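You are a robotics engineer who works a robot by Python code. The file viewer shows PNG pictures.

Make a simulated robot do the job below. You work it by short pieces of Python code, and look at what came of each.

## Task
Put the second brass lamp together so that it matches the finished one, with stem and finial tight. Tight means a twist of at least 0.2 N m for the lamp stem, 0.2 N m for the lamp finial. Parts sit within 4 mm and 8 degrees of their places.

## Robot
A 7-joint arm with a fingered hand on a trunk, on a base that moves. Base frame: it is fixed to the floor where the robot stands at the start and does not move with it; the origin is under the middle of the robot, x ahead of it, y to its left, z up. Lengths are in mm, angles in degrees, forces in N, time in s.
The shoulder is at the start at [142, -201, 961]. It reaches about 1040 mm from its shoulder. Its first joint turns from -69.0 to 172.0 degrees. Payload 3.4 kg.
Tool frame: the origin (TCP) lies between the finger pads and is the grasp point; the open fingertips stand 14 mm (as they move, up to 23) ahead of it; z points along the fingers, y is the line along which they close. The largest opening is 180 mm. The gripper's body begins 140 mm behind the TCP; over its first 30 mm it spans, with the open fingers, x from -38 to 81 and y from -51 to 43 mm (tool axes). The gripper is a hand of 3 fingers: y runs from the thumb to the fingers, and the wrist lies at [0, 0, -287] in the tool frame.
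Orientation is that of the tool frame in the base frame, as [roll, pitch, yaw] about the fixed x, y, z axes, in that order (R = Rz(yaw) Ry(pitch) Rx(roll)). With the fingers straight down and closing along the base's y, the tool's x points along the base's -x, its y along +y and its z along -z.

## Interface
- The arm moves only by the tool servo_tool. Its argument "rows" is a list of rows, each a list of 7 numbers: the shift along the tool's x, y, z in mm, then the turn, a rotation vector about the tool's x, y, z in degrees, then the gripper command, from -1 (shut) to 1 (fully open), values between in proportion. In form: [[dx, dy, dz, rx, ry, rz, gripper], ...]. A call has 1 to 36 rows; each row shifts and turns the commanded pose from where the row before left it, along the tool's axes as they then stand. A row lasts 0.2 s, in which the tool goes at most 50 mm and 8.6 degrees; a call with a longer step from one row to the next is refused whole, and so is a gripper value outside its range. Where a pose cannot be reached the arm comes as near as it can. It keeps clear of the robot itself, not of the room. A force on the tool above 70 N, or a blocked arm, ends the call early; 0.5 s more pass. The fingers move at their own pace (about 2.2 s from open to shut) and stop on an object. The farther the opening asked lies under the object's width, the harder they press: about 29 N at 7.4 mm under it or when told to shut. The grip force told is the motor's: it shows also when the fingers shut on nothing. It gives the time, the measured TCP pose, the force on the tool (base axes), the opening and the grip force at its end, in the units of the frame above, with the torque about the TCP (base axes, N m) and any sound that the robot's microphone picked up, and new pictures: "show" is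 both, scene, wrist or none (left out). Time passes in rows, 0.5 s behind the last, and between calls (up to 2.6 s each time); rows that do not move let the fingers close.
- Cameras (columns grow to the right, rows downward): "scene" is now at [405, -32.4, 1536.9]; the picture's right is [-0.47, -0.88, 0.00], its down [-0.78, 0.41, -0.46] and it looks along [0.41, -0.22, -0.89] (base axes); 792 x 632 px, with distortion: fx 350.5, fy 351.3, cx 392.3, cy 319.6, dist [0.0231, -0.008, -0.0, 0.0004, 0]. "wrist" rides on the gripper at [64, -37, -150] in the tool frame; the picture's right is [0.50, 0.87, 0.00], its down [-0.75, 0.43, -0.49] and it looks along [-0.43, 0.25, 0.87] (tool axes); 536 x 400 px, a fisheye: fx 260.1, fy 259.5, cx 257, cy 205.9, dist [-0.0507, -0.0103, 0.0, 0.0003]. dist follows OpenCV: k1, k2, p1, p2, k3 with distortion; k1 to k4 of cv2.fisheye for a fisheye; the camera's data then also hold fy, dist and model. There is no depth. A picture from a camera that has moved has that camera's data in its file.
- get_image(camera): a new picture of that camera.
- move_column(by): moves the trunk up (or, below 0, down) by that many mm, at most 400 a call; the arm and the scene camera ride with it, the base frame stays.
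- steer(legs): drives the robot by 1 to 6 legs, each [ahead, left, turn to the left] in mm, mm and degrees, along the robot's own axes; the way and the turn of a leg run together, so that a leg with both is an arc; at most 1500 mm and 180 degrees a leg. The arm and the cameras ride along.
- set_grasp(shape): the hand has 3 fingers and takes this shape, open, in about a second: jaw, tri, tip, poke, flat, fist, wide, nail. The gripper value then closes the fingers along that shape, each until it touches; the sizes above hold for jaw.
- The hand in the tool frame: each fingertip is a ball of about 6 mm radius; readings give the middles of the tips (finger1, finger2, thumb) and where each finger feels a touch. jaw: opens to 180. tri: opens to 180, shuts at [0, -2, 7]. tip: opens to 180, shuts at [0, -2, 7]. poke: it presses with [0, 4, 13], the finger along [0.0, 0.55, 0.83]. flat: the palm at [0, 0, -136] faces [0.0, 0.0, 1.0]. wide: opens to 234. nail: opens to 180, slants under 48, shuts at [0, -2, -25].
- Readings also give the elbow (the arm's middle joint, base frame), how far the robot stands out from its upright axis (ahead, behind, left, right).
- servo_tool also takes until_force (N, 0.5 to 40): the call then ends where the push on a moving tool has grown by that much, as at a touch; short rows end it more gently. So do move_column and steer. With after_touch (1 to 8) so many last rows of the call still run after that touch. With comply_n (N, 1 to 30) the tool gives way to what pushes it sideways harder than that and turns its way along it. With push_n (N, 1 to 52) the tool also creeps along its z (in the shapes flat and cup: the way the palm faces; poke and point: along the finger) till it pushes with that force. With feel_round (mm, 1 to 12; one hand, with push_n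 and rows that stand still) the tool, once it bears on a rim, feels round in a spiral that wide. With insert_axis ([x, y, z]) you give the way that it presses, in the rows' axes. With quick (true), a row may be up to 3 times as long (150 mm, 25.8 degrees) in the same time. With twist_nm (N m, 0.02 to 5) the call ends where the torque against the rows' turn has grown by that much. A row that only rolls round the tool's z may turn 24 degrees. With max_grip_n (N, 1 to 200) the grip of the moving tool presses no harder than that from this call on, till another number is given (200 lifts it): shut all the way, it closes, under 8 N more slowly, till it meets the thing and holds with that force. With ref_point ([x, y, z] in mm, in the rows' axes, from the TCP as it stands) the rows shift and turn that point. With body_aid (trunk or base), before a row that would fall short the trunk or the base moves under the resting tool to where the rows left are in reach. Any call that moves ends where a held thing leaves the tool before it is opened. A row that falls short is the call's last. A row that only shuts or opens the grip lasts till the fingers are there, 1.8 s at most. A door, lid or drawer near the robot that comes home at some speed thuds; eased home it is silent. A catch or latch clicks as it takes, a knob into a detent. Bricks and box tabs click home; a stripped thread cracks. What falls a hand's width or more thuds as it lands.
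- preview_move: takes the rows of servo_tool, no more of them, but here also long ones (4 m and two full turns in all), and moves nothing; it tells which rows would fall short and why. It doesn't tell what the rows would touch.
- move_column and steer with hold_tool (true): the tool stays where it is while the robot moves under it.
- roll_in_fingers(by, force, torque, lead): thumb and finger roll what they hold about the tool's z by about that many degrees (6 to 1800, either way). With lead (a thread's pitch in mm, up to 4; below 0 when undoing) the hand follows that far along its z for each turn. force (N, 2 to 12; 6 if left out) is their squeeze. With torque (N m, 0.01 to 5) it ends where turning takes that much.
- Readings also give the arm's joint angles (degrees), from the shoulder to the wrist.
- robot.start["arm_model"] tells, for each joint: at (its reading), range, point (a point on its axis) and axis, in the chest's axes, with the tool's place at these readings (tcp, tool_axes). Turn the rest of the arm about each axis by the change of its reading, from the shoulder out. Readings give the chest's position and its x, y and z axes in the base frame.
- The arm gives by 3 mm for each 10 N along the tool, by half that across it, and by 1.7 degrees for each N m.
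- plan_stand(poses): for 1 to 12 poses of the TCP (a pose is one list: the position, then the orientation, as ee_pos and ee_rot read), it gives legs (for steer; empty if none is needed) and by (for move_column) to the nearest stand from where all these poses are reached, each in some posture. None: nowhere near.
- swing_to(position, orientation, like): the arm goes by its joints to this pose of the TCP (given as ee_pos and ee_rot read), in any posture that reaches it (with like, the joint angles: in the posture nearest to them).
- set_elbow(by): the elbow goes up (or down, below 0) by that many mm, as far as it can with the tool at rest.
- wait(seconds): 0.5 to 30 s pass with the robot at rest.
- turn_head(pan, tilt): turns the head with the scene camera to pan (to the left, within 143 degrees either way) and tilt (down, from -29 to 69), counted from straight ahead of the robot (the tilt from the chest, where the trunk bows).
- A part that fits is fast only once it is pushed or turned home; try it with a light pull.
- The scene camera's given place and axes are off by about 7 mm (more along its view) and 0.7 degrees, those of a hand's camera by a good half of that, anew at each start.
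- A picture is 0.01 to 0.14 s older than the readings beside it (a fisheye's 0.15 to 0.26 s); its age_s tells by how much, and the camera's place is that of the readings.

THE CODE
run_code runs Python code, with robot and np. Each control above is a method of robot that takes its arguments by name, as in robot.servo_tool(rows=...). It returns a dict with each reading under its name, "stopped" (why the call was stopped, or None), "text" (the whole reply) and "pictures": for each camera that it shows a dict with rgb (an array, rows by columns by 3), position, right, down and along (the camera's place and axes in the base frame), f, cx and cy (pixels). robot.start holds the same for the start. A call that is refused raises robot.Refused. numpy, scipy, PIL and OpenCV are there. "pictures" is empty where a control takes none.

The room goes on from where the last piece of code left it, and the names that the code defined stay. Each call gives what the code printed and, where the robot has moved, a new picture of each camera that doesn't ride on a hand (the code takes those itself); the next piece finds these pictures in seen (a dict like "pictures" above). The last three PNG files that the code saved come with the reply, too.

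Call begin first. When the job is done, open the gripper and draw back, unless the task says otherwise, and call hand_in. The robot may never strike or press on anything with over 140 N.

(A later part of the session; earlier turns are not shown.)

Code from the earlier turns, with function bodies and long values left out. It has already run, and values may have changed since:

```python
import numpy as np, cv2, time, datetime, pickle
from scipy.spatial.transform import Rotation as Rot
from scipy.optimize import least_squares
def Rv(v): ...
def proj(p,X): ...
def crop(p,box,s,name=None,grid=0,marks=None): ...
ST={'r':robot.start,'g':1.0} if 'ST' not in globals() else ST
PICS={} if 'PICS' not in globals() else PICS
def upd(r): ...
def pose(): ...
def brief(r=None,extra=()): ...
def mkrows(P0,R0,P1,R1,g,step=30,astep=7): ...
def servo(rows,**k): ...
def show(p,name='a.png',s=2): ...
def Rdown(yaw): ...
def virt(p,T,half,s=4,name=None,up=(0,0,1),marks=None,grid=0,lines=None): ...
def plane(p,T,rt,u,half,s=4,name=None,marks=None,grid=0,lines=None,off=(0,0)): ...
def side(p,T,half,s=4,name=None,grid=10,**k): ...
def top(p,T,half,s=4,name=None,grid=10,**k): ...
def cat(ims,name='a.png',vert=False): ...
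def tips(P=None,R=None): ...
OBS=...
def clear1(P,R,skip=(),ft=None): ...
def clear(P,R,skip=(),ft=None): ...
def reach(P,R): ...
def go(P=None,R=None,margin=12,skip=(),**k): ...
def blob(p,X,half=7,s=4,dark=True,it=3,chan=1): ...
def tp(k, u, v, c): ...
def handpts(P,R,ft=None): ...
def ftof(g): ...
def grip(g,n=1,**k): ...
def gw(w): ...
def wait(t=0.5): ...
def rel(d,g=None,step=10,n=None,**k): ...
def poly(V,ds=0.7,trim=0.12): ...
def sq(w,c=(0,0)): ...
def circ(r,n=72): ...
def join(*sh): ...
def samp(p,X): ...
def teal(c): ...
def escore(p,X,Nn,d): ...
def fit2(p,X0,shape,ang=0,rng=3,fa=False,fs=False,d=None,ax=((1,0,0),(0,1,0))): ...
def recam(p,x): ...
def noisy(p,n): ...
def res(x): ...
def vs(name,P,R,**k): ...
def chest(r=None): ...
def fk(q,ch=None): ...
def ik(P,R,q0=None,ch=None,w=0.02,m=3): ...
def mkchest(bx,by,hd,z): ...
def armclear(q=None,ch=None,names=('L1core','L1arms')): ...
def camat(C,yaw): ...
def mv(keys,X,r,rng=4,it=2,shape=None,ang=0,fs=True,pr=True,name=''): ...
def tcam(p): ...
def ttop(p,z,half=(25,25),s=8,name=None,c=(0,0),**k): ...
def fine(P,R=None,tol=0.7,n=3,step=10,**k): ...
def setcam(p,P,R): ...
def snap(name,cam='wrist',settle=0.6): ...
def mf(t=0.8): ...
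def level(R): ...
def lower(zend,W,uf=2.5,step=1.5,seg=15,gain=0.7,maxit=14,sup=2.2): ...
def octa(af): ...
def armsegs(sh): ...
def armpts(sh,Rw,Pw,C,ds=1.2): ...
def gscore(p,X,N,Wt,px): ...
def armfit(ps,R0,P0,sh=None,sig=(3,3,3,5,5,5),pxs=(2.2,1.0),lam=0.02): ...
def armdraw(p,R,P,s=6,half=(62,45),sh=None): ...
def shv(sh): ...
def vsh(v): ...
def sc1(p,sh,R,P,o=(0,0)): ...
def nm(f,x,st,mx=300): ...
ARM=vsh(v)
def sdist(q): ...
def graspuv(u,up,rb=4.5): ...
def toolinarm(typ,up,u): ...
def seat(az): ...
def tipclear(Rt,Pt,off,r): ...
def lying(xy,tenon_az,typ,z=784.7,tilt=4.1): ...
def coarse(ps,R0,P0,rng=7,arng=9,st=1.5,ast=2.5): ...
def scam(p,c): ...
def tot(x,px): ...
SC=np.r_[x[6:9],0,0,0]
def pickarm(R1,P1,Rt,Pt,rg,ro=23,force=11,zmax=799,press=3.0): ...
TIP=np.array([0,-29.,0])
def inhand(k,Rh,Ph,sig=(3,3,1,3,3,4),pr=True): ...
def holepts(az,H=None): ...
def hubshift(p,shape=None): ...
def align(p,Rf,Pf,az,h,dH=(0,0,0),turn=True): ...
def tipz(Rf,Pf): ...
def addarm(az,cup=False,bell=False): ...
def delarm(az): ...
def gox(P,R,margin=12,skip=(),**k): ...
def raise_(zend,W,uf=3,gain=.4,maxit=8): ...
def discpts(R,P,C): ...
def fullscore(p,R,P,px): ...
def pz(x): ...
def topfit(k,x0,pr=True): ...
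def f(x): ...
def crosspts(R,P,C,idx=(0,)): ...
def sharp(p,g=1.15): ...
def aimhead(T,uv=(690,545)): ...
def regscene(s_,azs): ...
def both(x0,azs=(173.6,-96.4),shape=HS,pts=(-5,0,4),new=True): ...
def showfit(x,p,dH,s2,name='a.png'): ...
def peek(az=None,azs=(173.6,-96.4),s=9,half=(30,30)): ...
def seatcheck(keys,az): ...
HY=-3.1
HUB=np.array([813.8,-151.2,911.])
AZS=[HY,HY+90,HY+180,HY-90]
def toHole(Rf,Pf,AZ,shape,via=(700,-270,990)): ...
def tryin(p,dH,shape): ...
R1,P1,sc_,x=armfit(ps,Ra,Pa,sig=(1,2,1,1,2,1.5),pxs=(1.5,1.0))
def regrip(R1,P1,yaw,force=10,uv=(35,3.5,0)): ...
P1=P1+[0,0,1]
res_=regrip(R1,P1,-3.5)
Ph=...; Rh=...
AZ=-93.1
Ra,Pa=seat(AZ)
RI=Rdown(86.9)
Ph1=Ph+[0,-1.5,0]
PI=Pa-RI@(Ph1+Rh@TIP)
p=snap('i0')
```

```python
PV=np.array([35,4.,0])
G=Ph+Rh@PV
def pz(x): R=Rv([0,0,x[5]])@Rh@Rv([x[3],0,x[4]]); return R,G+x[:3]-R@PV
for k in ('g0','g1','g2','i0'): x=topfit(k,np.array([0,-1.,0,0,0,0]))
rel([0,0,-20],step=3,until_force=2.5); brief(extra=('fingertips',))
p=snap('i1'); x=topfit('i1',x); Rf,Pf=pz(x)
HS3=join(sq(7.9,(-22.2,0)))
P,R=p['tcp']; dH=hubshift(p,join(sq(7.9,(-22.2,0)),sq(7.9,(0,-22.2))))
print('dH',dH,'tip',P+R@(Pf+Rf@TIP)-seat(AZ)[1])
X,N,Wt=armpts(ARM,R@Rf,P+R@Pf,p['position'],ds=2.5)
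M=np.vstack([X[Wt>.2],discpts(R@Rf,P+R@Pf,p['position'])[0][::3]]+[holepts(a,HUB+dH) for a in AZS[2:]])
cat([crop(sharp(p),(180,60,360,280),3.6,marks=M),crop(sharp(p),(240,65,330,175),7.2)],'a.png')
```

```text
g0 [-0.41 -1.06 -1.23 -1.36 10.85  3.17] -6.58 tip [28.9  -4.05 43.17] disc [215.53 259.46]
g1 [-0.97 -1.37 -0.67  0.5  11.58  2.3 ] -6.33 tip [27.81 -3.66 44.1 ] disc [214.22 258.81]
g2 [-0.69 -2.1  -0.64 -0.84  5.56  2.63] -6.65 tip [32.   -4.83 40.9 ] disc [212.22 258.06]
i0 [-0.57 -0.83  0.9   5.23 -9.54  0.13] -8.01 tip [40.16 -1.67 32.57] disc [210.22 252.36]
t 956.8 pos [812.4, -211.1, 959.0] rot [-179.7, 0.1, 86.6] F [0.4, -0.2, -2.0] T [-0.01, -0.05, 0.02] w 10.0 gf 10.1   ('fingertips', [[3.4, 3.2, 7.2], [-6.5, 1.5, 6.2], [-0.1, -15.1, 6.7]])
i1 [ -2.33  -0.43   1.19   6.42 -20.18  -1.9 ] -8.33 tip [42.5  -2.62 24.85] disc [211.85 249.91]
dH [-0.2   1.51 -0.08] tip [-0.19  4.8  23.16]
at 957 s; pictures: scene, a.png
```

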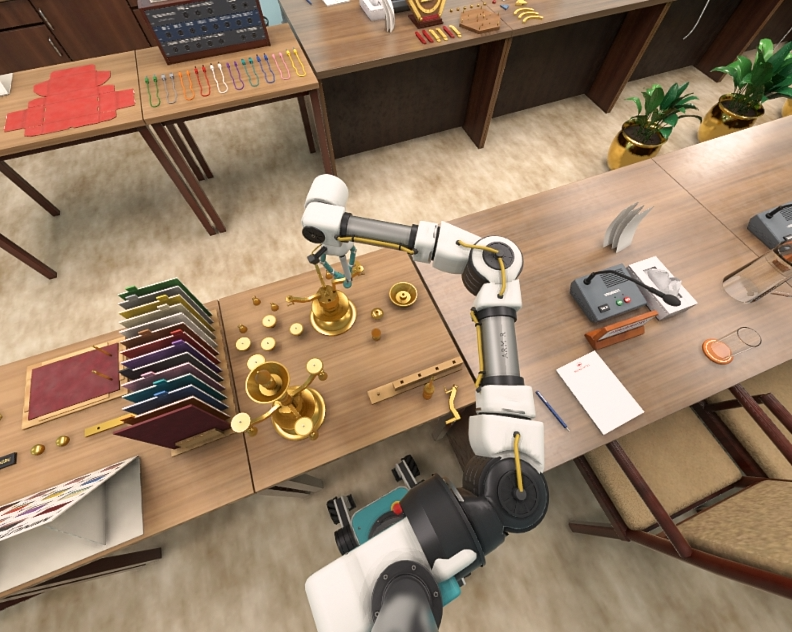

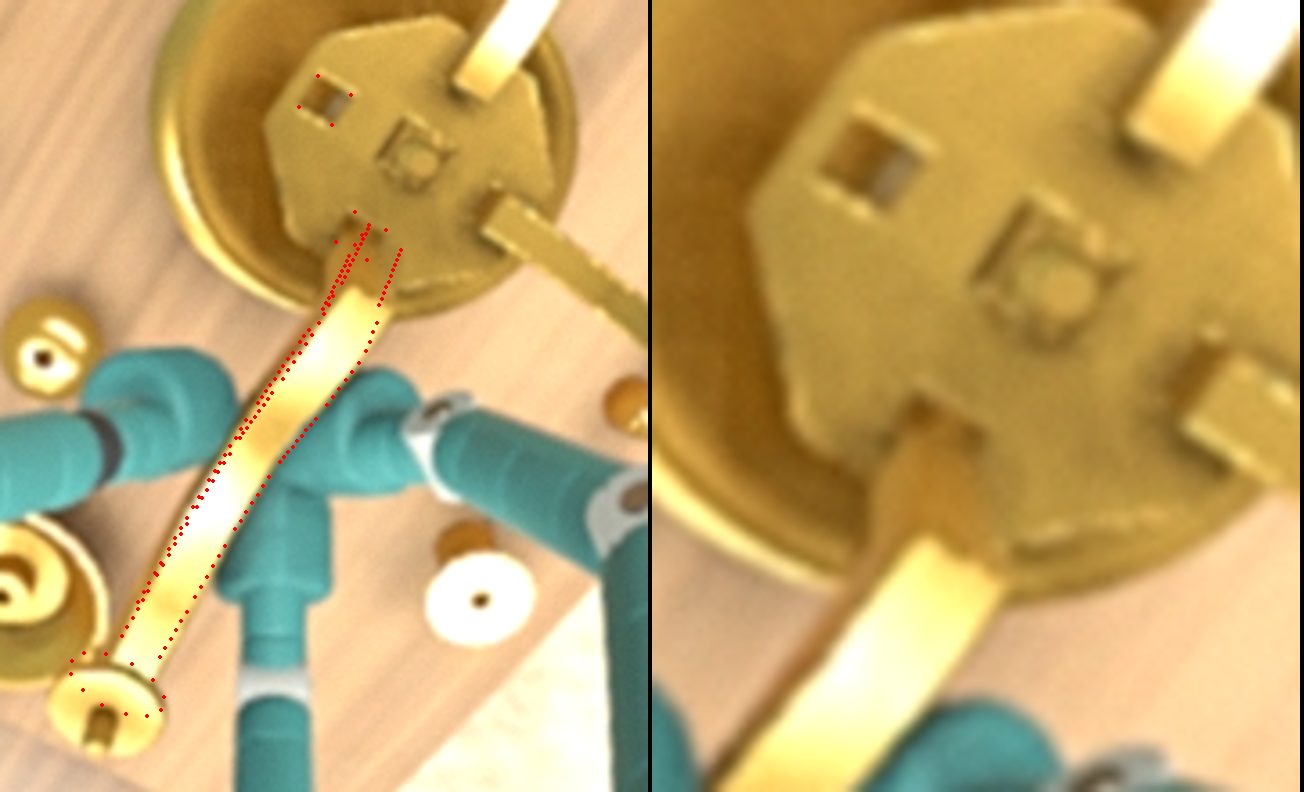

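```python
def feat(R,P): return np.array([P+R@[-4.5,12,4.25],P+R@[-4.5,12,-4.25],P+R@[78.3,36.8,0],P+R@[78.3,46.8,0],P+R@[-3.7,-29,3.7],P+R@[-3.7,-29,-3.7]])
ims=[];ims2=[]
for k in ('g0','g2','i0','i1'):
    q=sharp(tcam(PICS[k])); M=feat(Rh,Ph)
    ims.append(crop(q,(258,112,298,162),8,grid=10,marks=M)); ims2.append(crop(q,(190,236,230,276),8,grid=10,marks=M))
print(proj(q,M))
cat([cat(ims,None),cat(ims2,None)],'a.png',vert=True)
```

```text
[[278.62 136.91]
 [290.52 144.13]
 [216.36 257.99]
 [214.13 268.5 ]
 [275.58 123.84]
 [283.94 128.89]]
at 957 s; pictures: a.png
```

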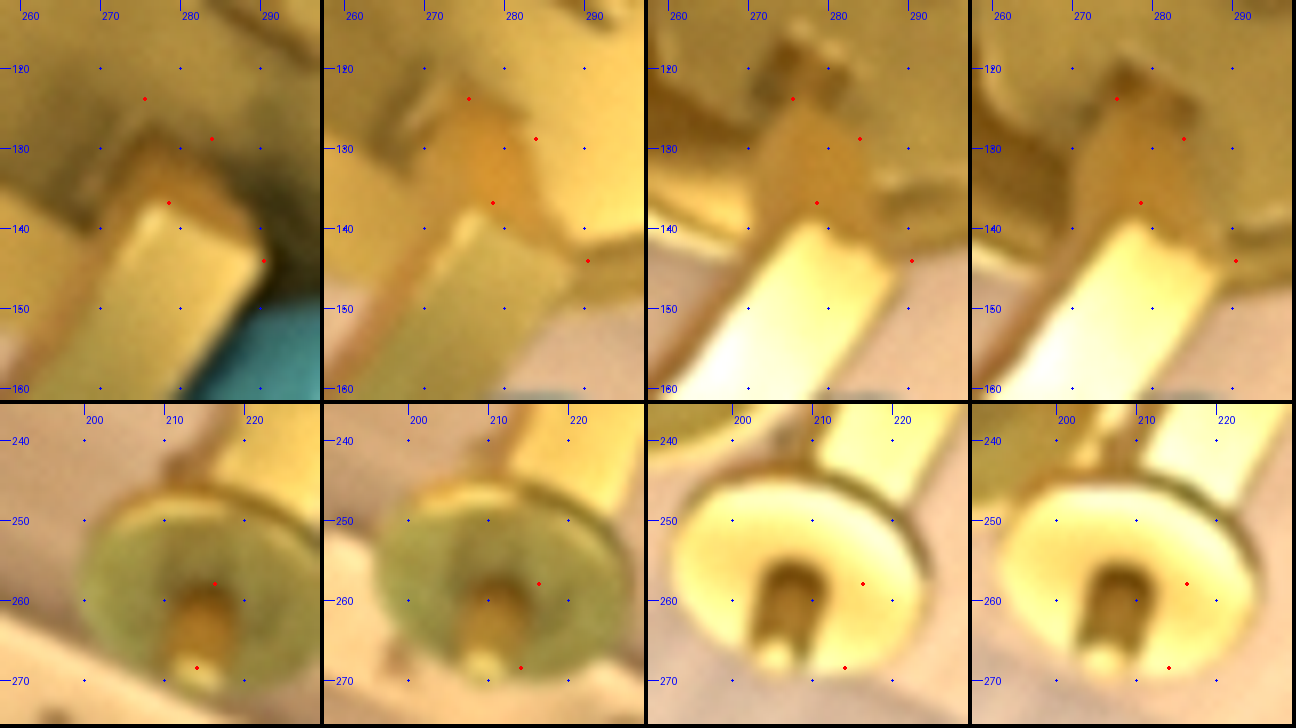

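```python
q=tcam(PICS['i1'])
base=proj(q,feat(Rh,Ph))
o0=np.array([[277,136.5],[290.5,144],[215,260],[214,269]]); o1=np.array([[277.5,138.7],[289,145.5],[208.7,257.5],[205.5,267.5]])
def ptfit(o1,tip=None):
    def f(x):
        U=proj(q,feat(*pz(x))); r=((U[:4]-base[:4])-(o1-o0)).ravel()/.7
        if tip is not None: r=np.r_[r,(U[4:6]-tip).ravel()/1.2]
        return np.r_[r,(x-[0,-1.5,0,0,0,0])/[1,1,.7,3,3,4]]
    o=least_squares(f,np.zeros(6)); R,P=pz(o.x); print(o.x,o.fun.round(1),'tip',P+R@TIP,proj(q,feat(R,P))[4:]); return R,P
ptfit(o1); Rf,Pf=ptfit(o1,np.array([[276.7,122.8],[283.5,128]]))
P,R=PICS['i1']['tcp']; print('tip',P+R@(Pf+Rf@TIP)-seat(AZ)[1]-dH)
print('turn',Rot.from_matrix(seat(AZ)[0]@Rf.T@R.T).as_rotvec(degrees=True))
```

```text
[-0.8  -1.59 -0.32  1.4  -0.82  2.86] [-1.2 -1.   1.2  1.  -0.9  0.6  1.1 -1.  -0.8 -0.1 -0.5  0.5 -0.3  0.7] tip [35.51 -2.66 37.36] [[276.86 125.19]
 [284.96 130.7 ]]
[-0.4  -2.28 -0.6  -0.31 -2.03  3.13] [-1.3 -0.9  1.1  1.  -0.9  0.1  1.5 -1.1 -0.5  0.4  0.6  0.7 -0.4 -0.8 -0.9 -0.1 -0.7  0.8] tip [36.62 -4.12 36.32] [[276.09 123.31]
 [284.22 128.84]]
tip [-1.88 -2.51 11.79]
turn [-3.59  0.11  4.28]
at 957 s; pictures: none, as the robot has not moved
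```

```python
Rf,Pf=pz(np.array([-.6,-2,-.4,.3,-1.0,3]))
W=mf(1.0); print(W)
align(PICS['i1'],Rf,Pf,AZ,4,dH)
p=snap('i2'); HS3=join(sq(7.9,(-22.2,0))); dH=hubshift(p,HS3); P,R=p['tcp']; print(dH,P+R@(Pf+Rf@TIP)-seat(AZ)[1]-dH); brief(extra=('fingertips',))
M=np.vstack([feat(R@Rf,P+R@Pf)]+[holepts(a,HUB+dH) for a in AZS[2:]])
cat([crop(sharp(p),(240,65,330,175),7,grid=10,marks=M),crop(sharp(p),(240,65,330,175),7)],'a.png')
im=peek(azs=(176.9,-93.1)); im.save('b.png')
```

```text
[-0.15 -0.08 -1.22]
tip now [-1.42 -3.32 10.93] turn [-2.51  0.62  4.16]
[ 0.52  1.09 -0.  ] [-0.05 -0.35  4.1 ]
t 959.9 pos [816.9, -206.5, 953.5] rot [-179.3, 2.9, 90.8] F [0.1, 0.6, -2.0] T [0.04, 0.02, -0.01] w 10.0 gf 10.3   ('fingertips', [[3.4, 3.2, 7.2], [-6.5, 1.5, 6.2], [-0.1, -15.1, 6.7]])
at 960 s; pictures: scene, a.png, b.png
```

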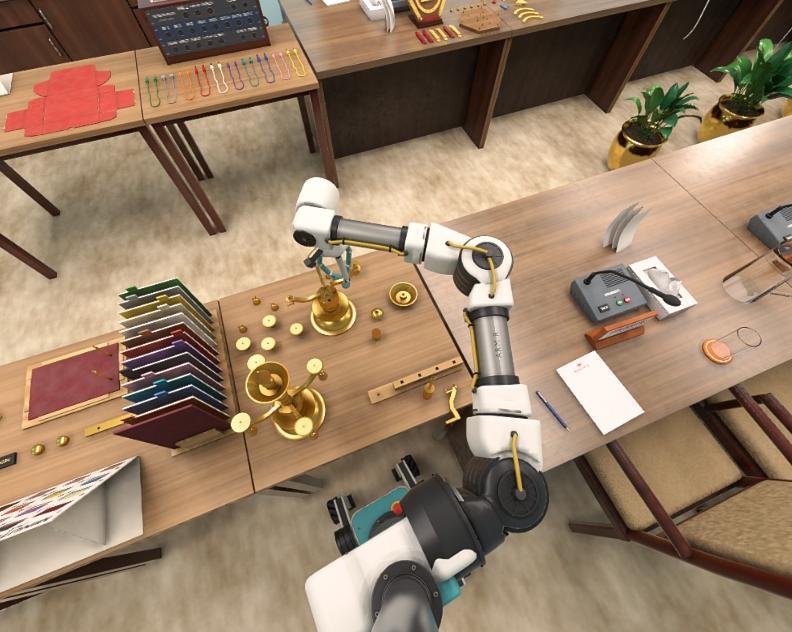

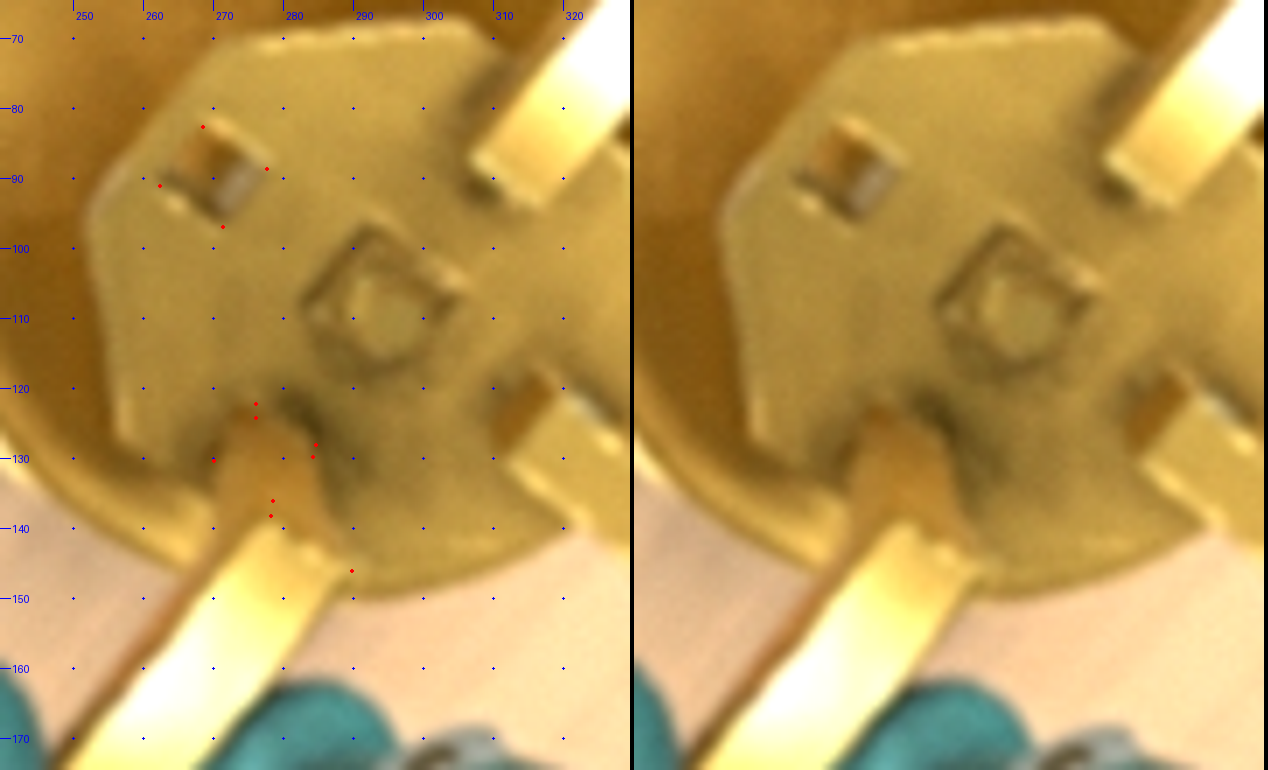

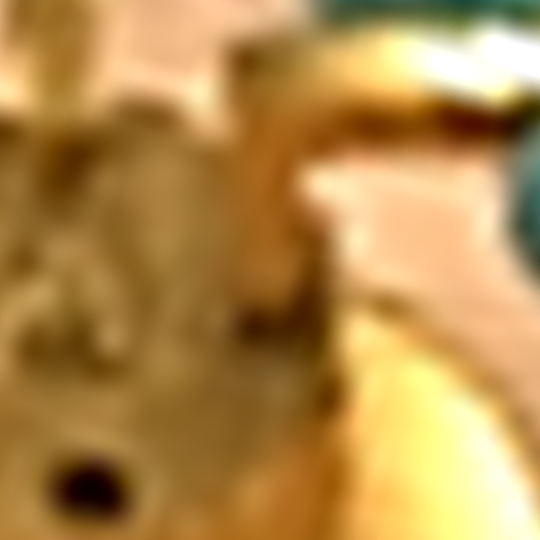

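```python
W=mf(0.8); print(W)
r=rel([0,0,-10],step=.7,until_force=1.8); brief(); print(tipz(Rf,Pf)-seat(AZ)[1],mf(.6)-W)
p=snap('i3',settle=0)
cat([crop(sharp(PICS[k]),(190,65,330,280),4) for k in ('i2','i3')],'a.png')
```

```text
[ 0.02  0.46 -1.23]
t 963.2 pos [816.3, -206.9, 948.9] rot [-179.3, 2.8, 90.6] F [0.5, 0.5, -0.5] T [0.02, 0.01, 0.03] w 10.1 gf 9.9 STOP: stopped in row 10: the force on the tool changed by as much as was asked; the commanded pose now lies on the row's line, as far along as the tool got
[-0.72  0.41 -0.94] [ 0.05 -0.71 -0.06]
at 964 s; pictures: scene, a.png
```

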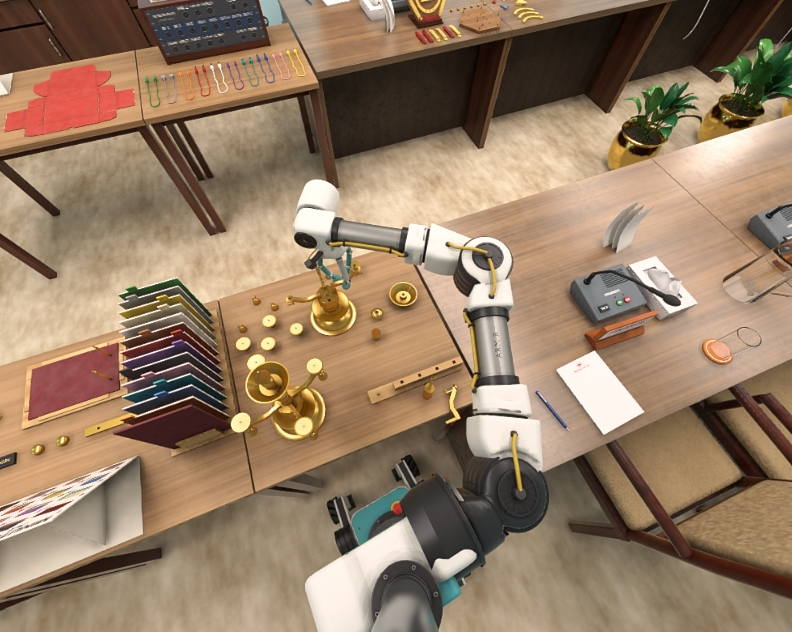

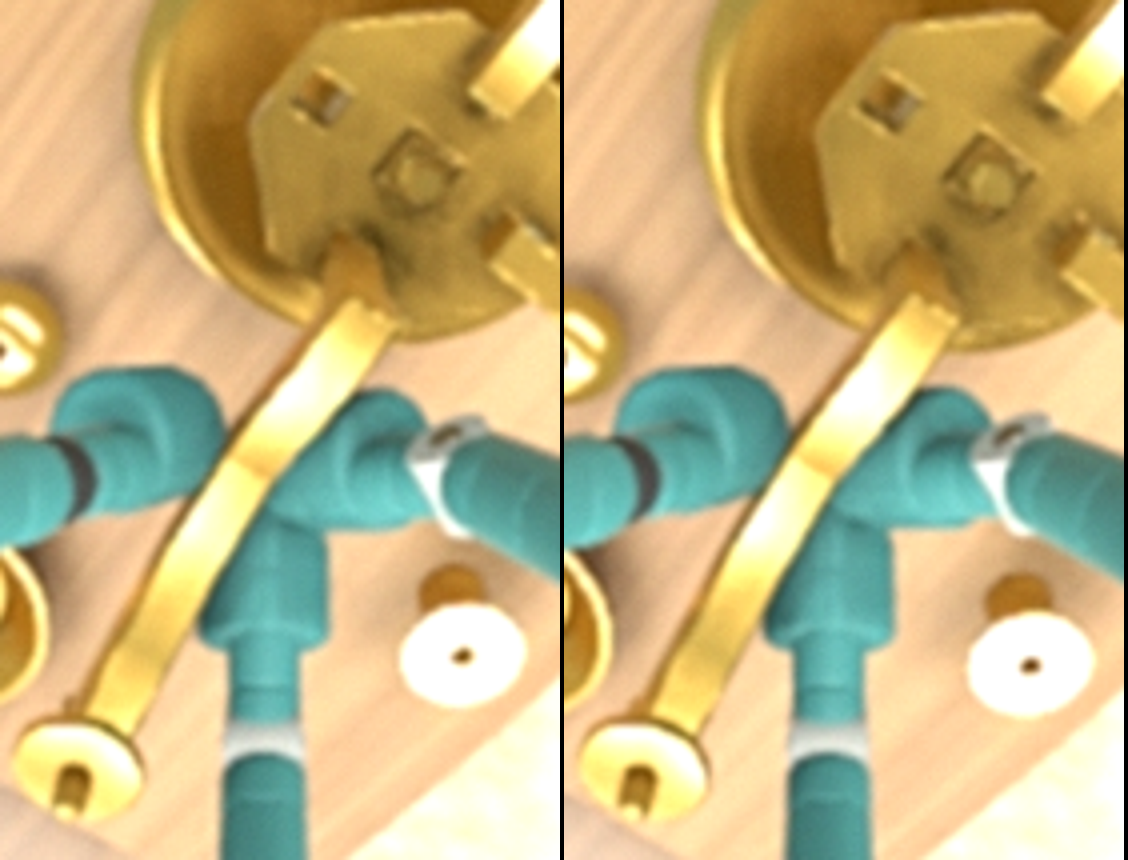

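```python
print(lower(940,W,uf=2.2,step=.7,seg=5,gain=.4,maxit=4,sup=1.2))
p=snap('i4',settle=0); brief(extra=('fingertips',))
cat([crop(sharp(PICS[k]),(190,65,330,280),4) for k in ('i3','i4')],'a.png')
```

```text
z 948.9 xy [ 816.  -206.4] dF [-0.49 -2.21  1.29] w 10.1 stop
  z 945.8 xy [ 816.5 -205.9] dF [-0.09 -2.62  1.83] w 10.0 stop
  z 941.8 xy [ 815.6 -207.3] dF [ 0.05 -0.83  0.37] w 9.9 
  z 939.9 xy [ 815.9 -208.6] dF [-0.41 -1.19  1.09] w 9.9 
many
t 973.8 pos [815.7, -209.1, 939.6] rot [-179.3, 2.8, 90.7] F [-0.4, -0.4, -0.1] T [0.03, 0.01, 0.02] w 9.9 gf 10.3   ('fingertips', [[3.2, 1.6, 7.2], [-6.5, 1.5, 6.2], [-0.1, -15.1, 6.7]])
at 974 s; pictures: scene, a.png
```

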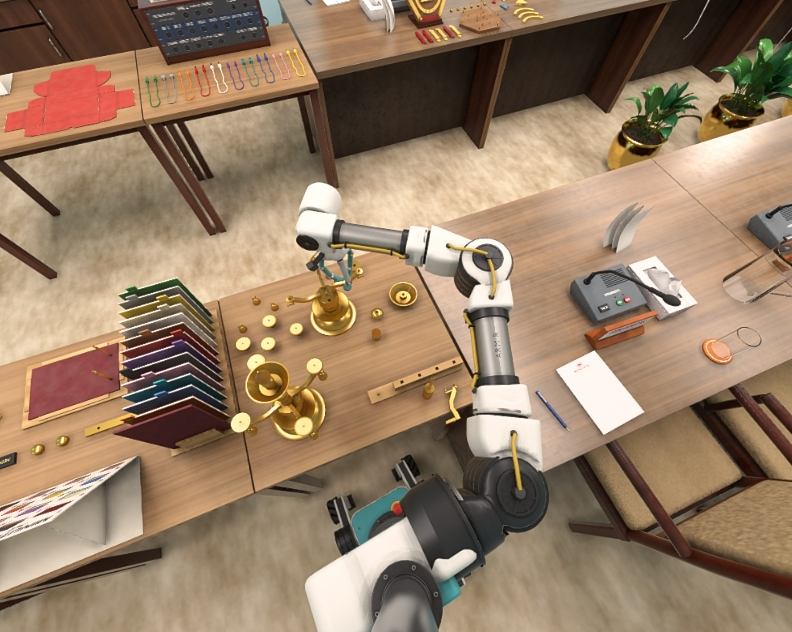

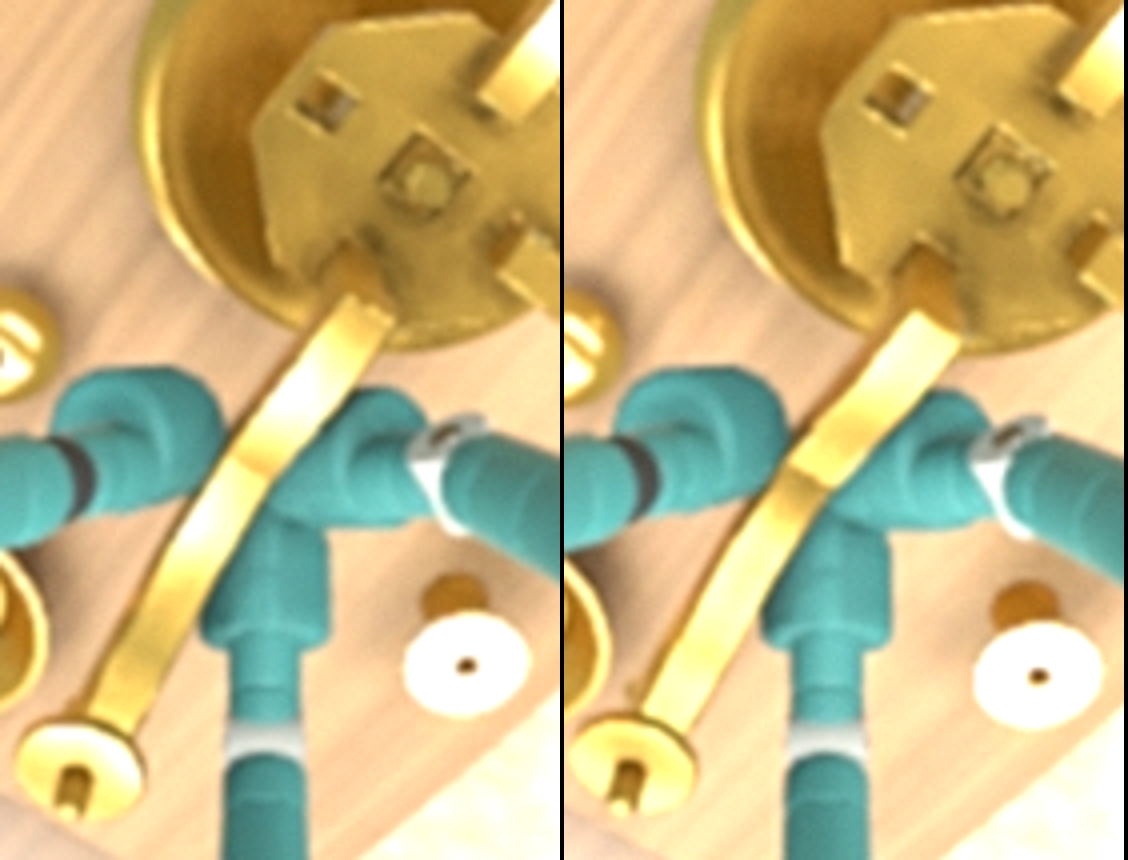

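```python
ims=[];ims2=[]
for k in ('g0','i1','i3','i4'):
    q=sharp(tcam(PICS[k])); M=feat(Rf,Pf)
    ims.append(crop(q,(258,112,298,162),8,grid=10,marks=M)); ims2.append(crop(q,(188,236,228,276),8,grid=10,marks=M))
cat([cat(ims,None),cat(ims2,None)],'a.png',vert=True)
peek(azs=(176.9,),s=7,half=(50,40)).save('b.png')
```

```text
at 974 s; pictures: a.png, b.png
```

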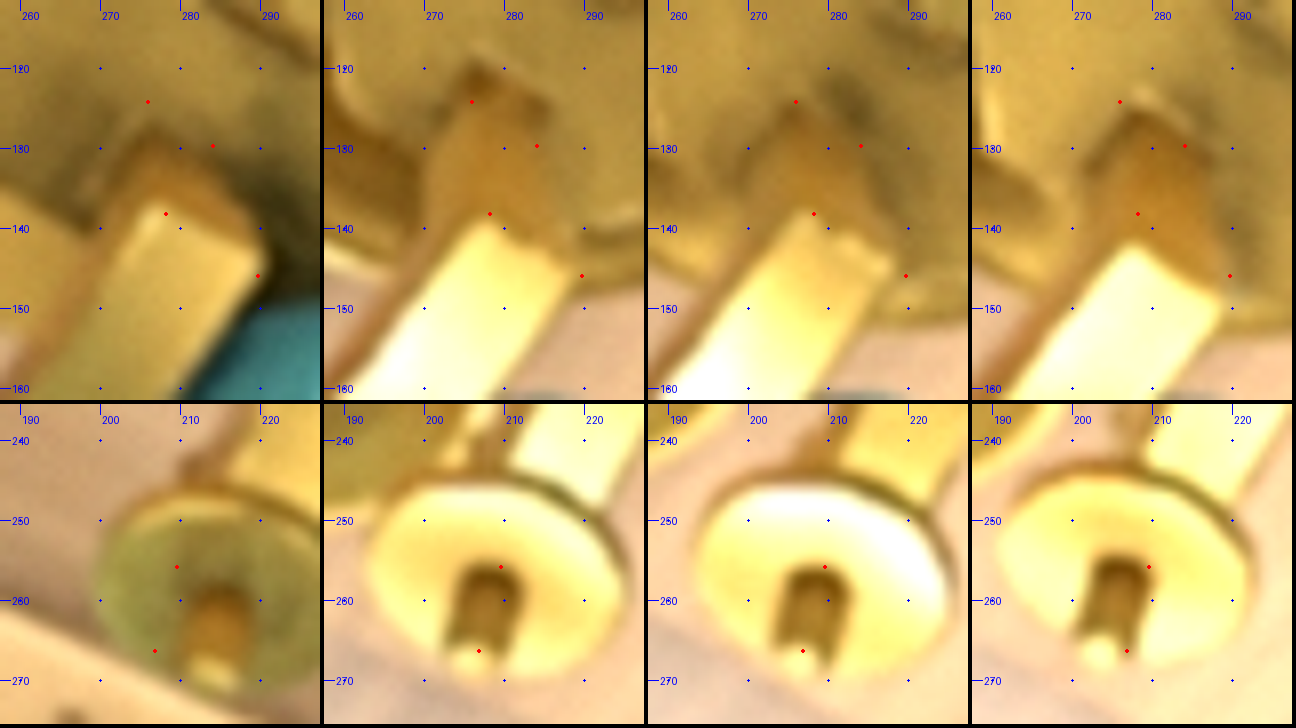

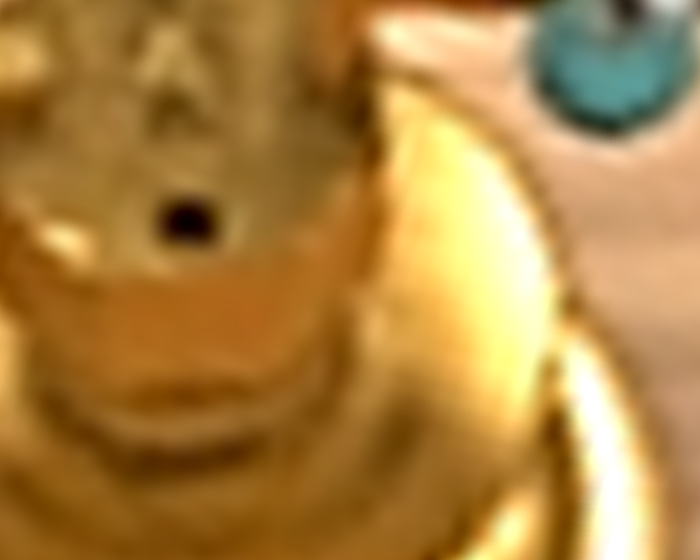

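```python
q=tcam(PICS['i4'])
def ptfit(o1,x0=(0,-1.5,0,0,0,0),sg=(.7,1,.7,3,12,4)):
    def f(x):
        U=proj(q,feat(*pz(x))); r=((U[:4]-base[:4])-(o1-o0)).ravel()/.7
        return np.r_[r,(x-x0)/np.array(sg)]
    o=least_squares(f,np.zeros(6)); R,P=pz(o.x); print(o.x,o.fun.round(1),'tip',P+R@TIP); return R,P
R4,P4=ptfit(np.array([[277.5,142],[289,149],[206.3,256],[203.5,267]]),x0=np.array([-.6,-2.5,-.4,0,0,3]))
P,R=PICS['i4']['tcp']; print('tip',P+R@(P4+R4@TIP)-seat(AZ)[1]-dH,'root',P+R@P4-seat(AZ)[1]-dH)
print('turn',Rot.from_matrix(seat(AZ)[0]@R4.T@R.T).as_rotvec(degrees=True))
s_=scam(PICS['ts'],SC)
X,N,Wt=armpts(ARM,R@R4,P+R@P4,s_['position'],ds=4)
cat([virt(sharp(s_),seat(AZ)[1]+[0,-30,20],(70,55),4.5,marks=m) for m in (None,np.vstack([X[Wt>.2],holepts(176.9)]))],'a.png')
```

```text
[-1.02 -2.52 -0.69 -0.83 -5.08  4.42] [-1.1 -1.   1.2  1.  -0.6  0.9  0.8 -1.3 -0.6 -0.  -0.4 -0.3 -0.4  0.4] tip [37.53 -3.67 34.21]
tip [-1.41 -0.71 -7.45] root [-1.07 -2.69 21.48]
turn [-3.91 -0.72  1.43]
at 974 s; pictures: a.png
```

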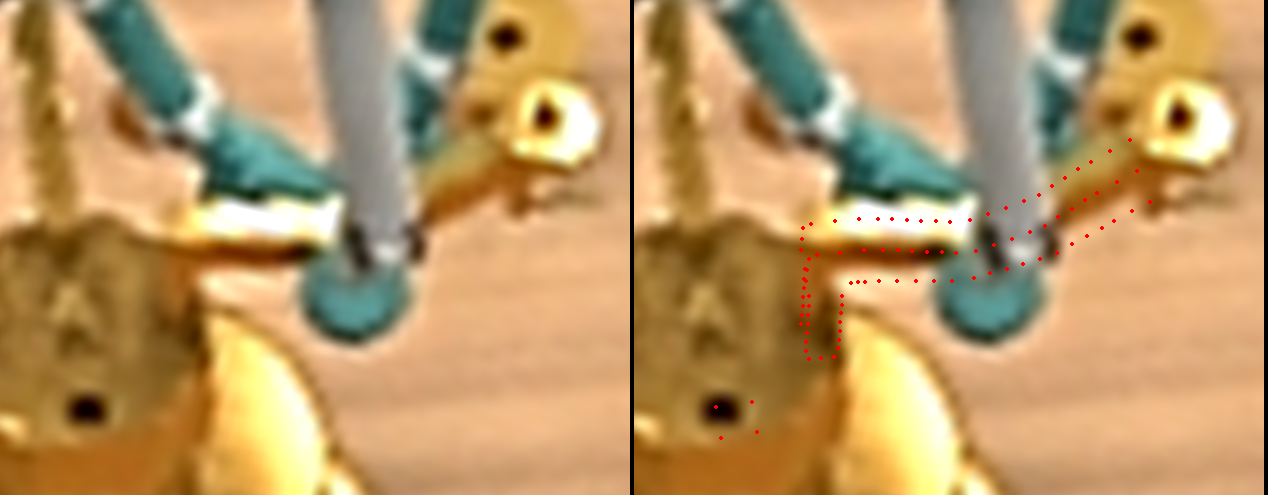

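```python
def rotabout(C,dv,n=None,**k):
    P,R=pose(); Z=Rv(dv); C=np.array(C,float)
    return servo(mkrows(P,R,C+Z@(P-C),Z@R,ST['g'],step=1.5,astep=k.pop('astep',1)),**k)
rotabout(seat(AZ)[1]+dH,[-3.5,0,1]); print(mf(.6)-W); brief()
for i in range(4):
    r=rel([0,0,-4],step=.8,until_force=2.2); F=mf(.5)-W; print(pose()[0],F,bool(r['stopped']))
    if r['stopped']: break
p=snap('i5',settle=0); brief(extra=('fingertips',))
cat([crop(sharp(PICS[k]),(190,65,330,280),4) for k in ('i4','i5')],'a.png')
```

```text
[-0.09 -0.46  0.46]
t 975.7 pos [816.9, -207.8, 941.8] rot [-179.1, 6.0, 91.9] F [0.0, -0.4, -1.1] T [0.05, -0.02, -0.02] w 9.8 gf 9.6  
[ 816.4 -206.5  937.2] [ 0.02 -0.98  1.5 ] False
[ 816.7 -207.5  934. ] [-0.4   0.18  1.52] False
[ 817.5 -206.4  932.3] [ 0.13 -0.45  0.96] True
t 982.3 pos [817.5, -206.4, 932.3] rot [-179.1, 6.1, 91.9] F [1.2, -0.1, -1.4] T [-0.01, 0.0, -0.04] w 9.3 gf 10.3   ('fingertips', [[2.4, 3.2, 7.6], [-6.5, 1.5, 6.2], [-0.1, -15.1, 6.7]])
at 982 s; pictures: scene, a.png
```

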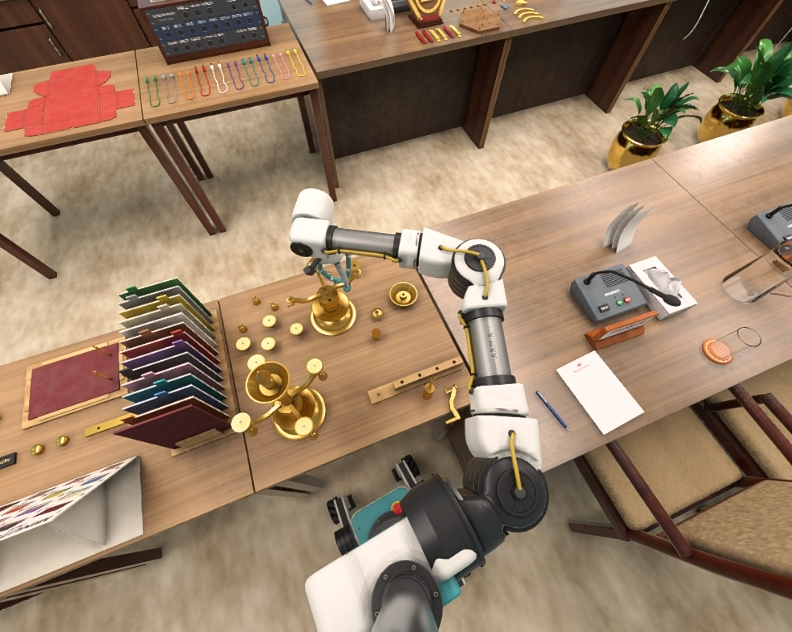

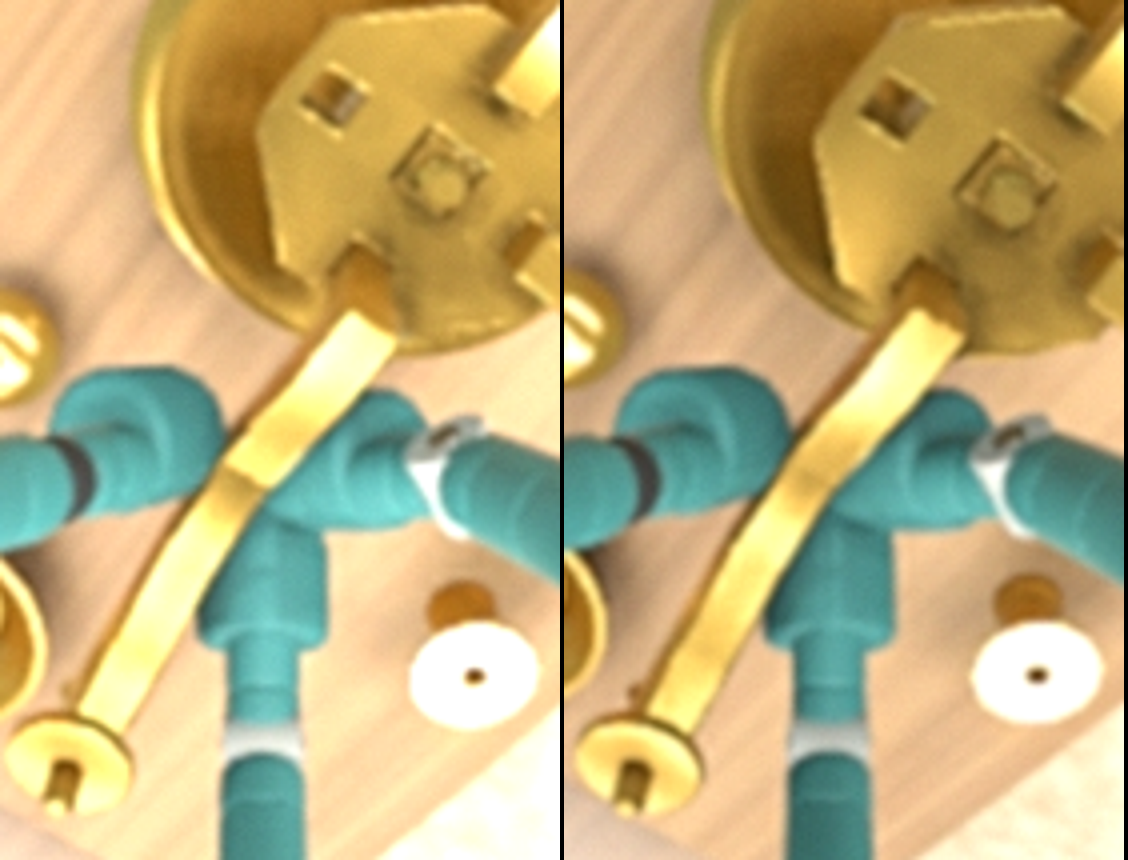

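```python
for i in range(5):
    r=rel([0,0,-4],step=.8,until_force=2.6); F=mf(.5)-W; print(pose()[0],F,bool(r['stopped']),ST['r']['width'])
    if F[2]>2.5 or pose()[0][2]<920: break
p=snap('i6',settle=0); brief(extra=('fingertips','touch'))
cat([crop(sharp(PICS[k]),(190,65,330,280),4) for k in ('i5','i6','g0')],'a.png')
```

```text
[ 817.2 -208.3  931.6] [0.65 0.41 0.59] True 9.3
[ 816.6 -208.3  931.1] [0.17 0.98 1.21] True 9.3
[ 816.2 -208.1  930.3] [0.08 0.99 1.58] True 10.0
[ 816.3 -208.1  930. ] [0.87 1.15 1.54] True 10.0
[ 817.2 -207.9  930.6] [0.43 1.36 1.41] True 10.0
t 992.7 pos [817.2, -207.9, 930.6] rot [-179.2, 6.1, 91.8] F [0.8, 1.8, 0.5] T [0.03, 0.02, -0.03] w 10.0 gf 10.3   ('fingertips', [[2.4, 3.2, 7.6], [-6.5, 1.5, 6.2], [-0.1, -15.1, 6.7]]) ('touch', [[1.6, 0.1, 6.5], [-5.2, -0.4, 6.0], [-0.1, -11.3, 7.0]])
at 993 s; pictures: scene, a.png
```

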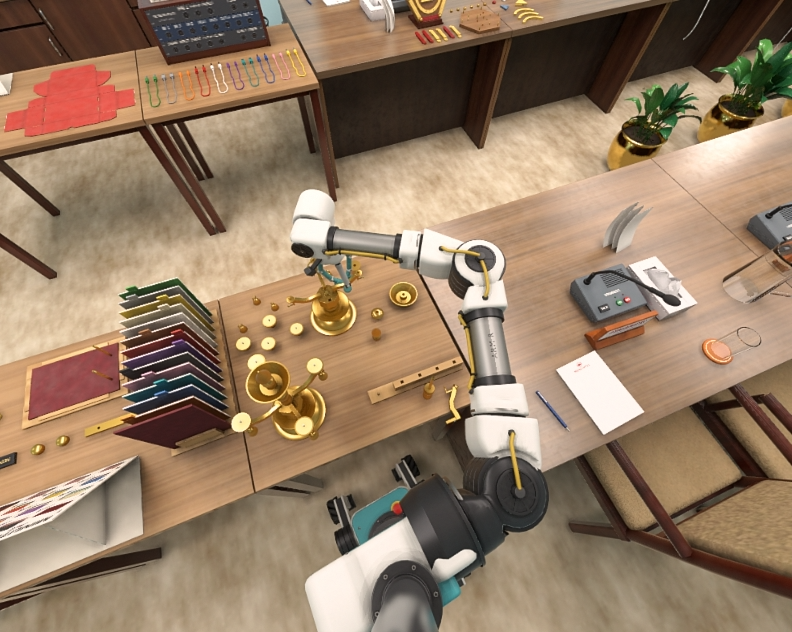

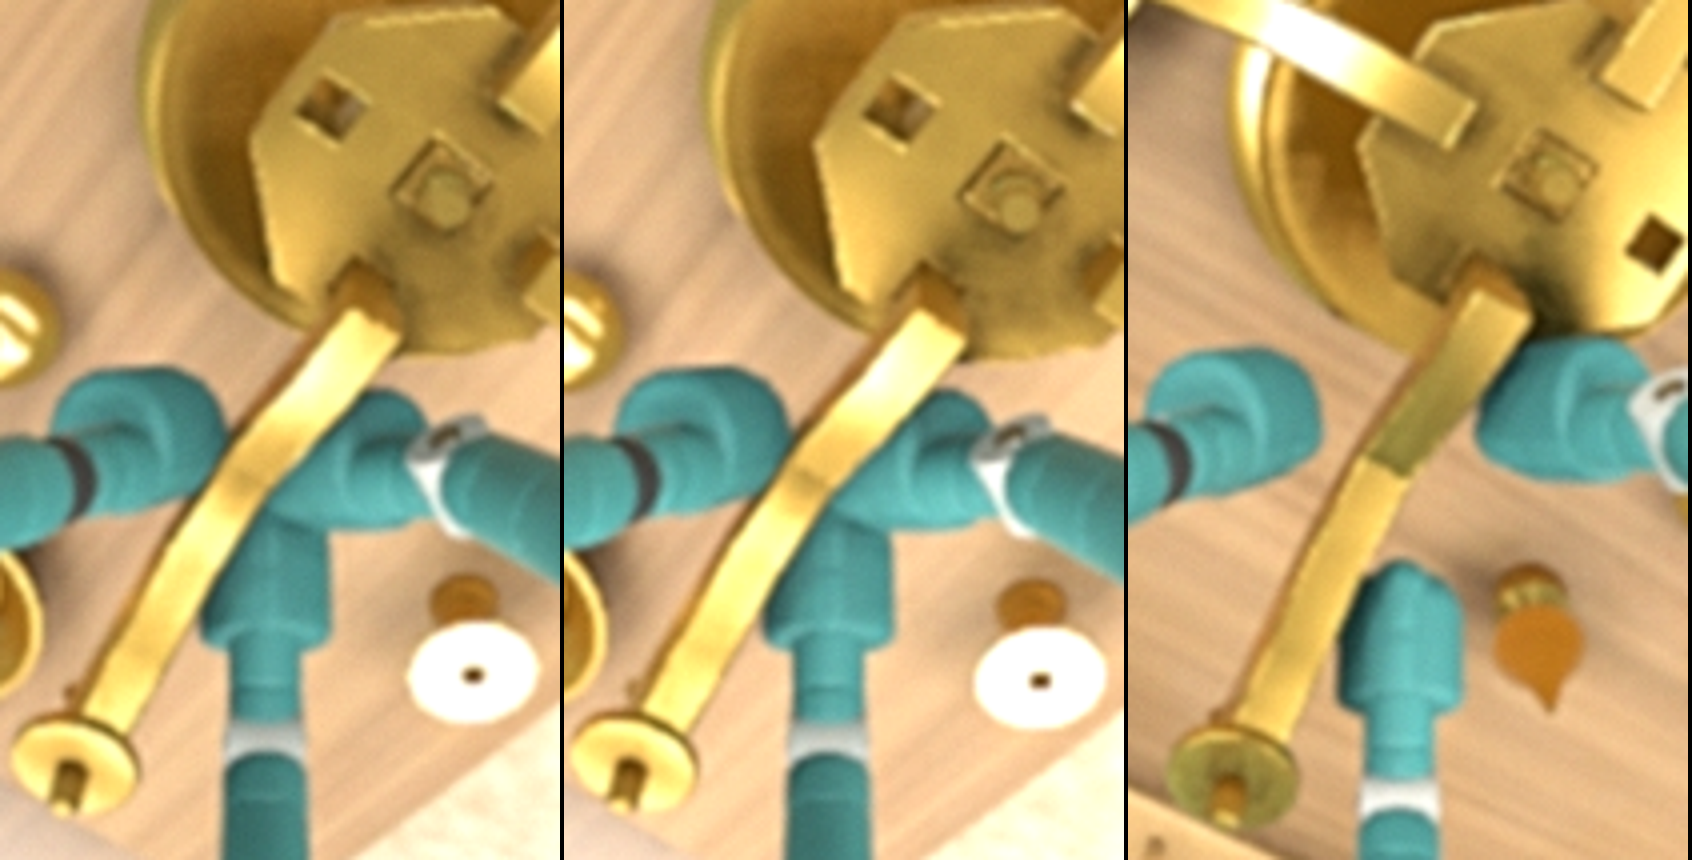

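```python
rel([.4,1.0,0],n=1); print(mf(.5)-W)
for i in range(4):
    r=rel([0,0,-4],step=.8,until_force=4.5); F=mf(.5)-W; print(pose()[0],F,bool(r['stopped']),ST['r']['width'],ST['r']['ft_torque'])
    if F[2]>3 or pose()[0][2]<920: break
    if np.hypot(*F[:2])>0.6: rel([*np.clip(F[:2]*.4,-1,1),0],n=1)
p=snap('i7',settle=0); brief(extra=('fingertips','touch'))
cat([crop(sharp(PICS[k]),(190,65,330,280),4) for k in ('i6','i7','g0')],'a.png')
```

```text
[ 0.61 -1.16  2.08]
[ 817. -206.  926.] [ 0.01 -1.01  0.89] False 10.1 [-0.04, -0.01, -0.01]
[ 817.2 -206.5  921.4] [ 0.35 -1.    0.07] False 10.1 [0.01, -0.03, 0.01]
[ 817.9 -206.4  919.9] [-0.63 -1.07  4.16] False 10.4 [0.02, 0.07, 0.0]
t 1000.0 pos [817.9, -206.4, 919.9] rot [-179.1, 6.1, 91.9] F [-0.9, -0.4, 3.6] T [0.02, 0.07, 0.0] w 10.4 gf 10.0   ('fingertips', [[2.9, 2.4, 5.8], [-6.5, 1.5, 6.2], [-0.1, -15.1, 6.7]]) ('touch', [[1.8, -0.1, 6.3], [-3.7, -1.2, 6.2], [0.2, -11.9, 7.4]])
at 1000 s; pictures: scene, a.png
```

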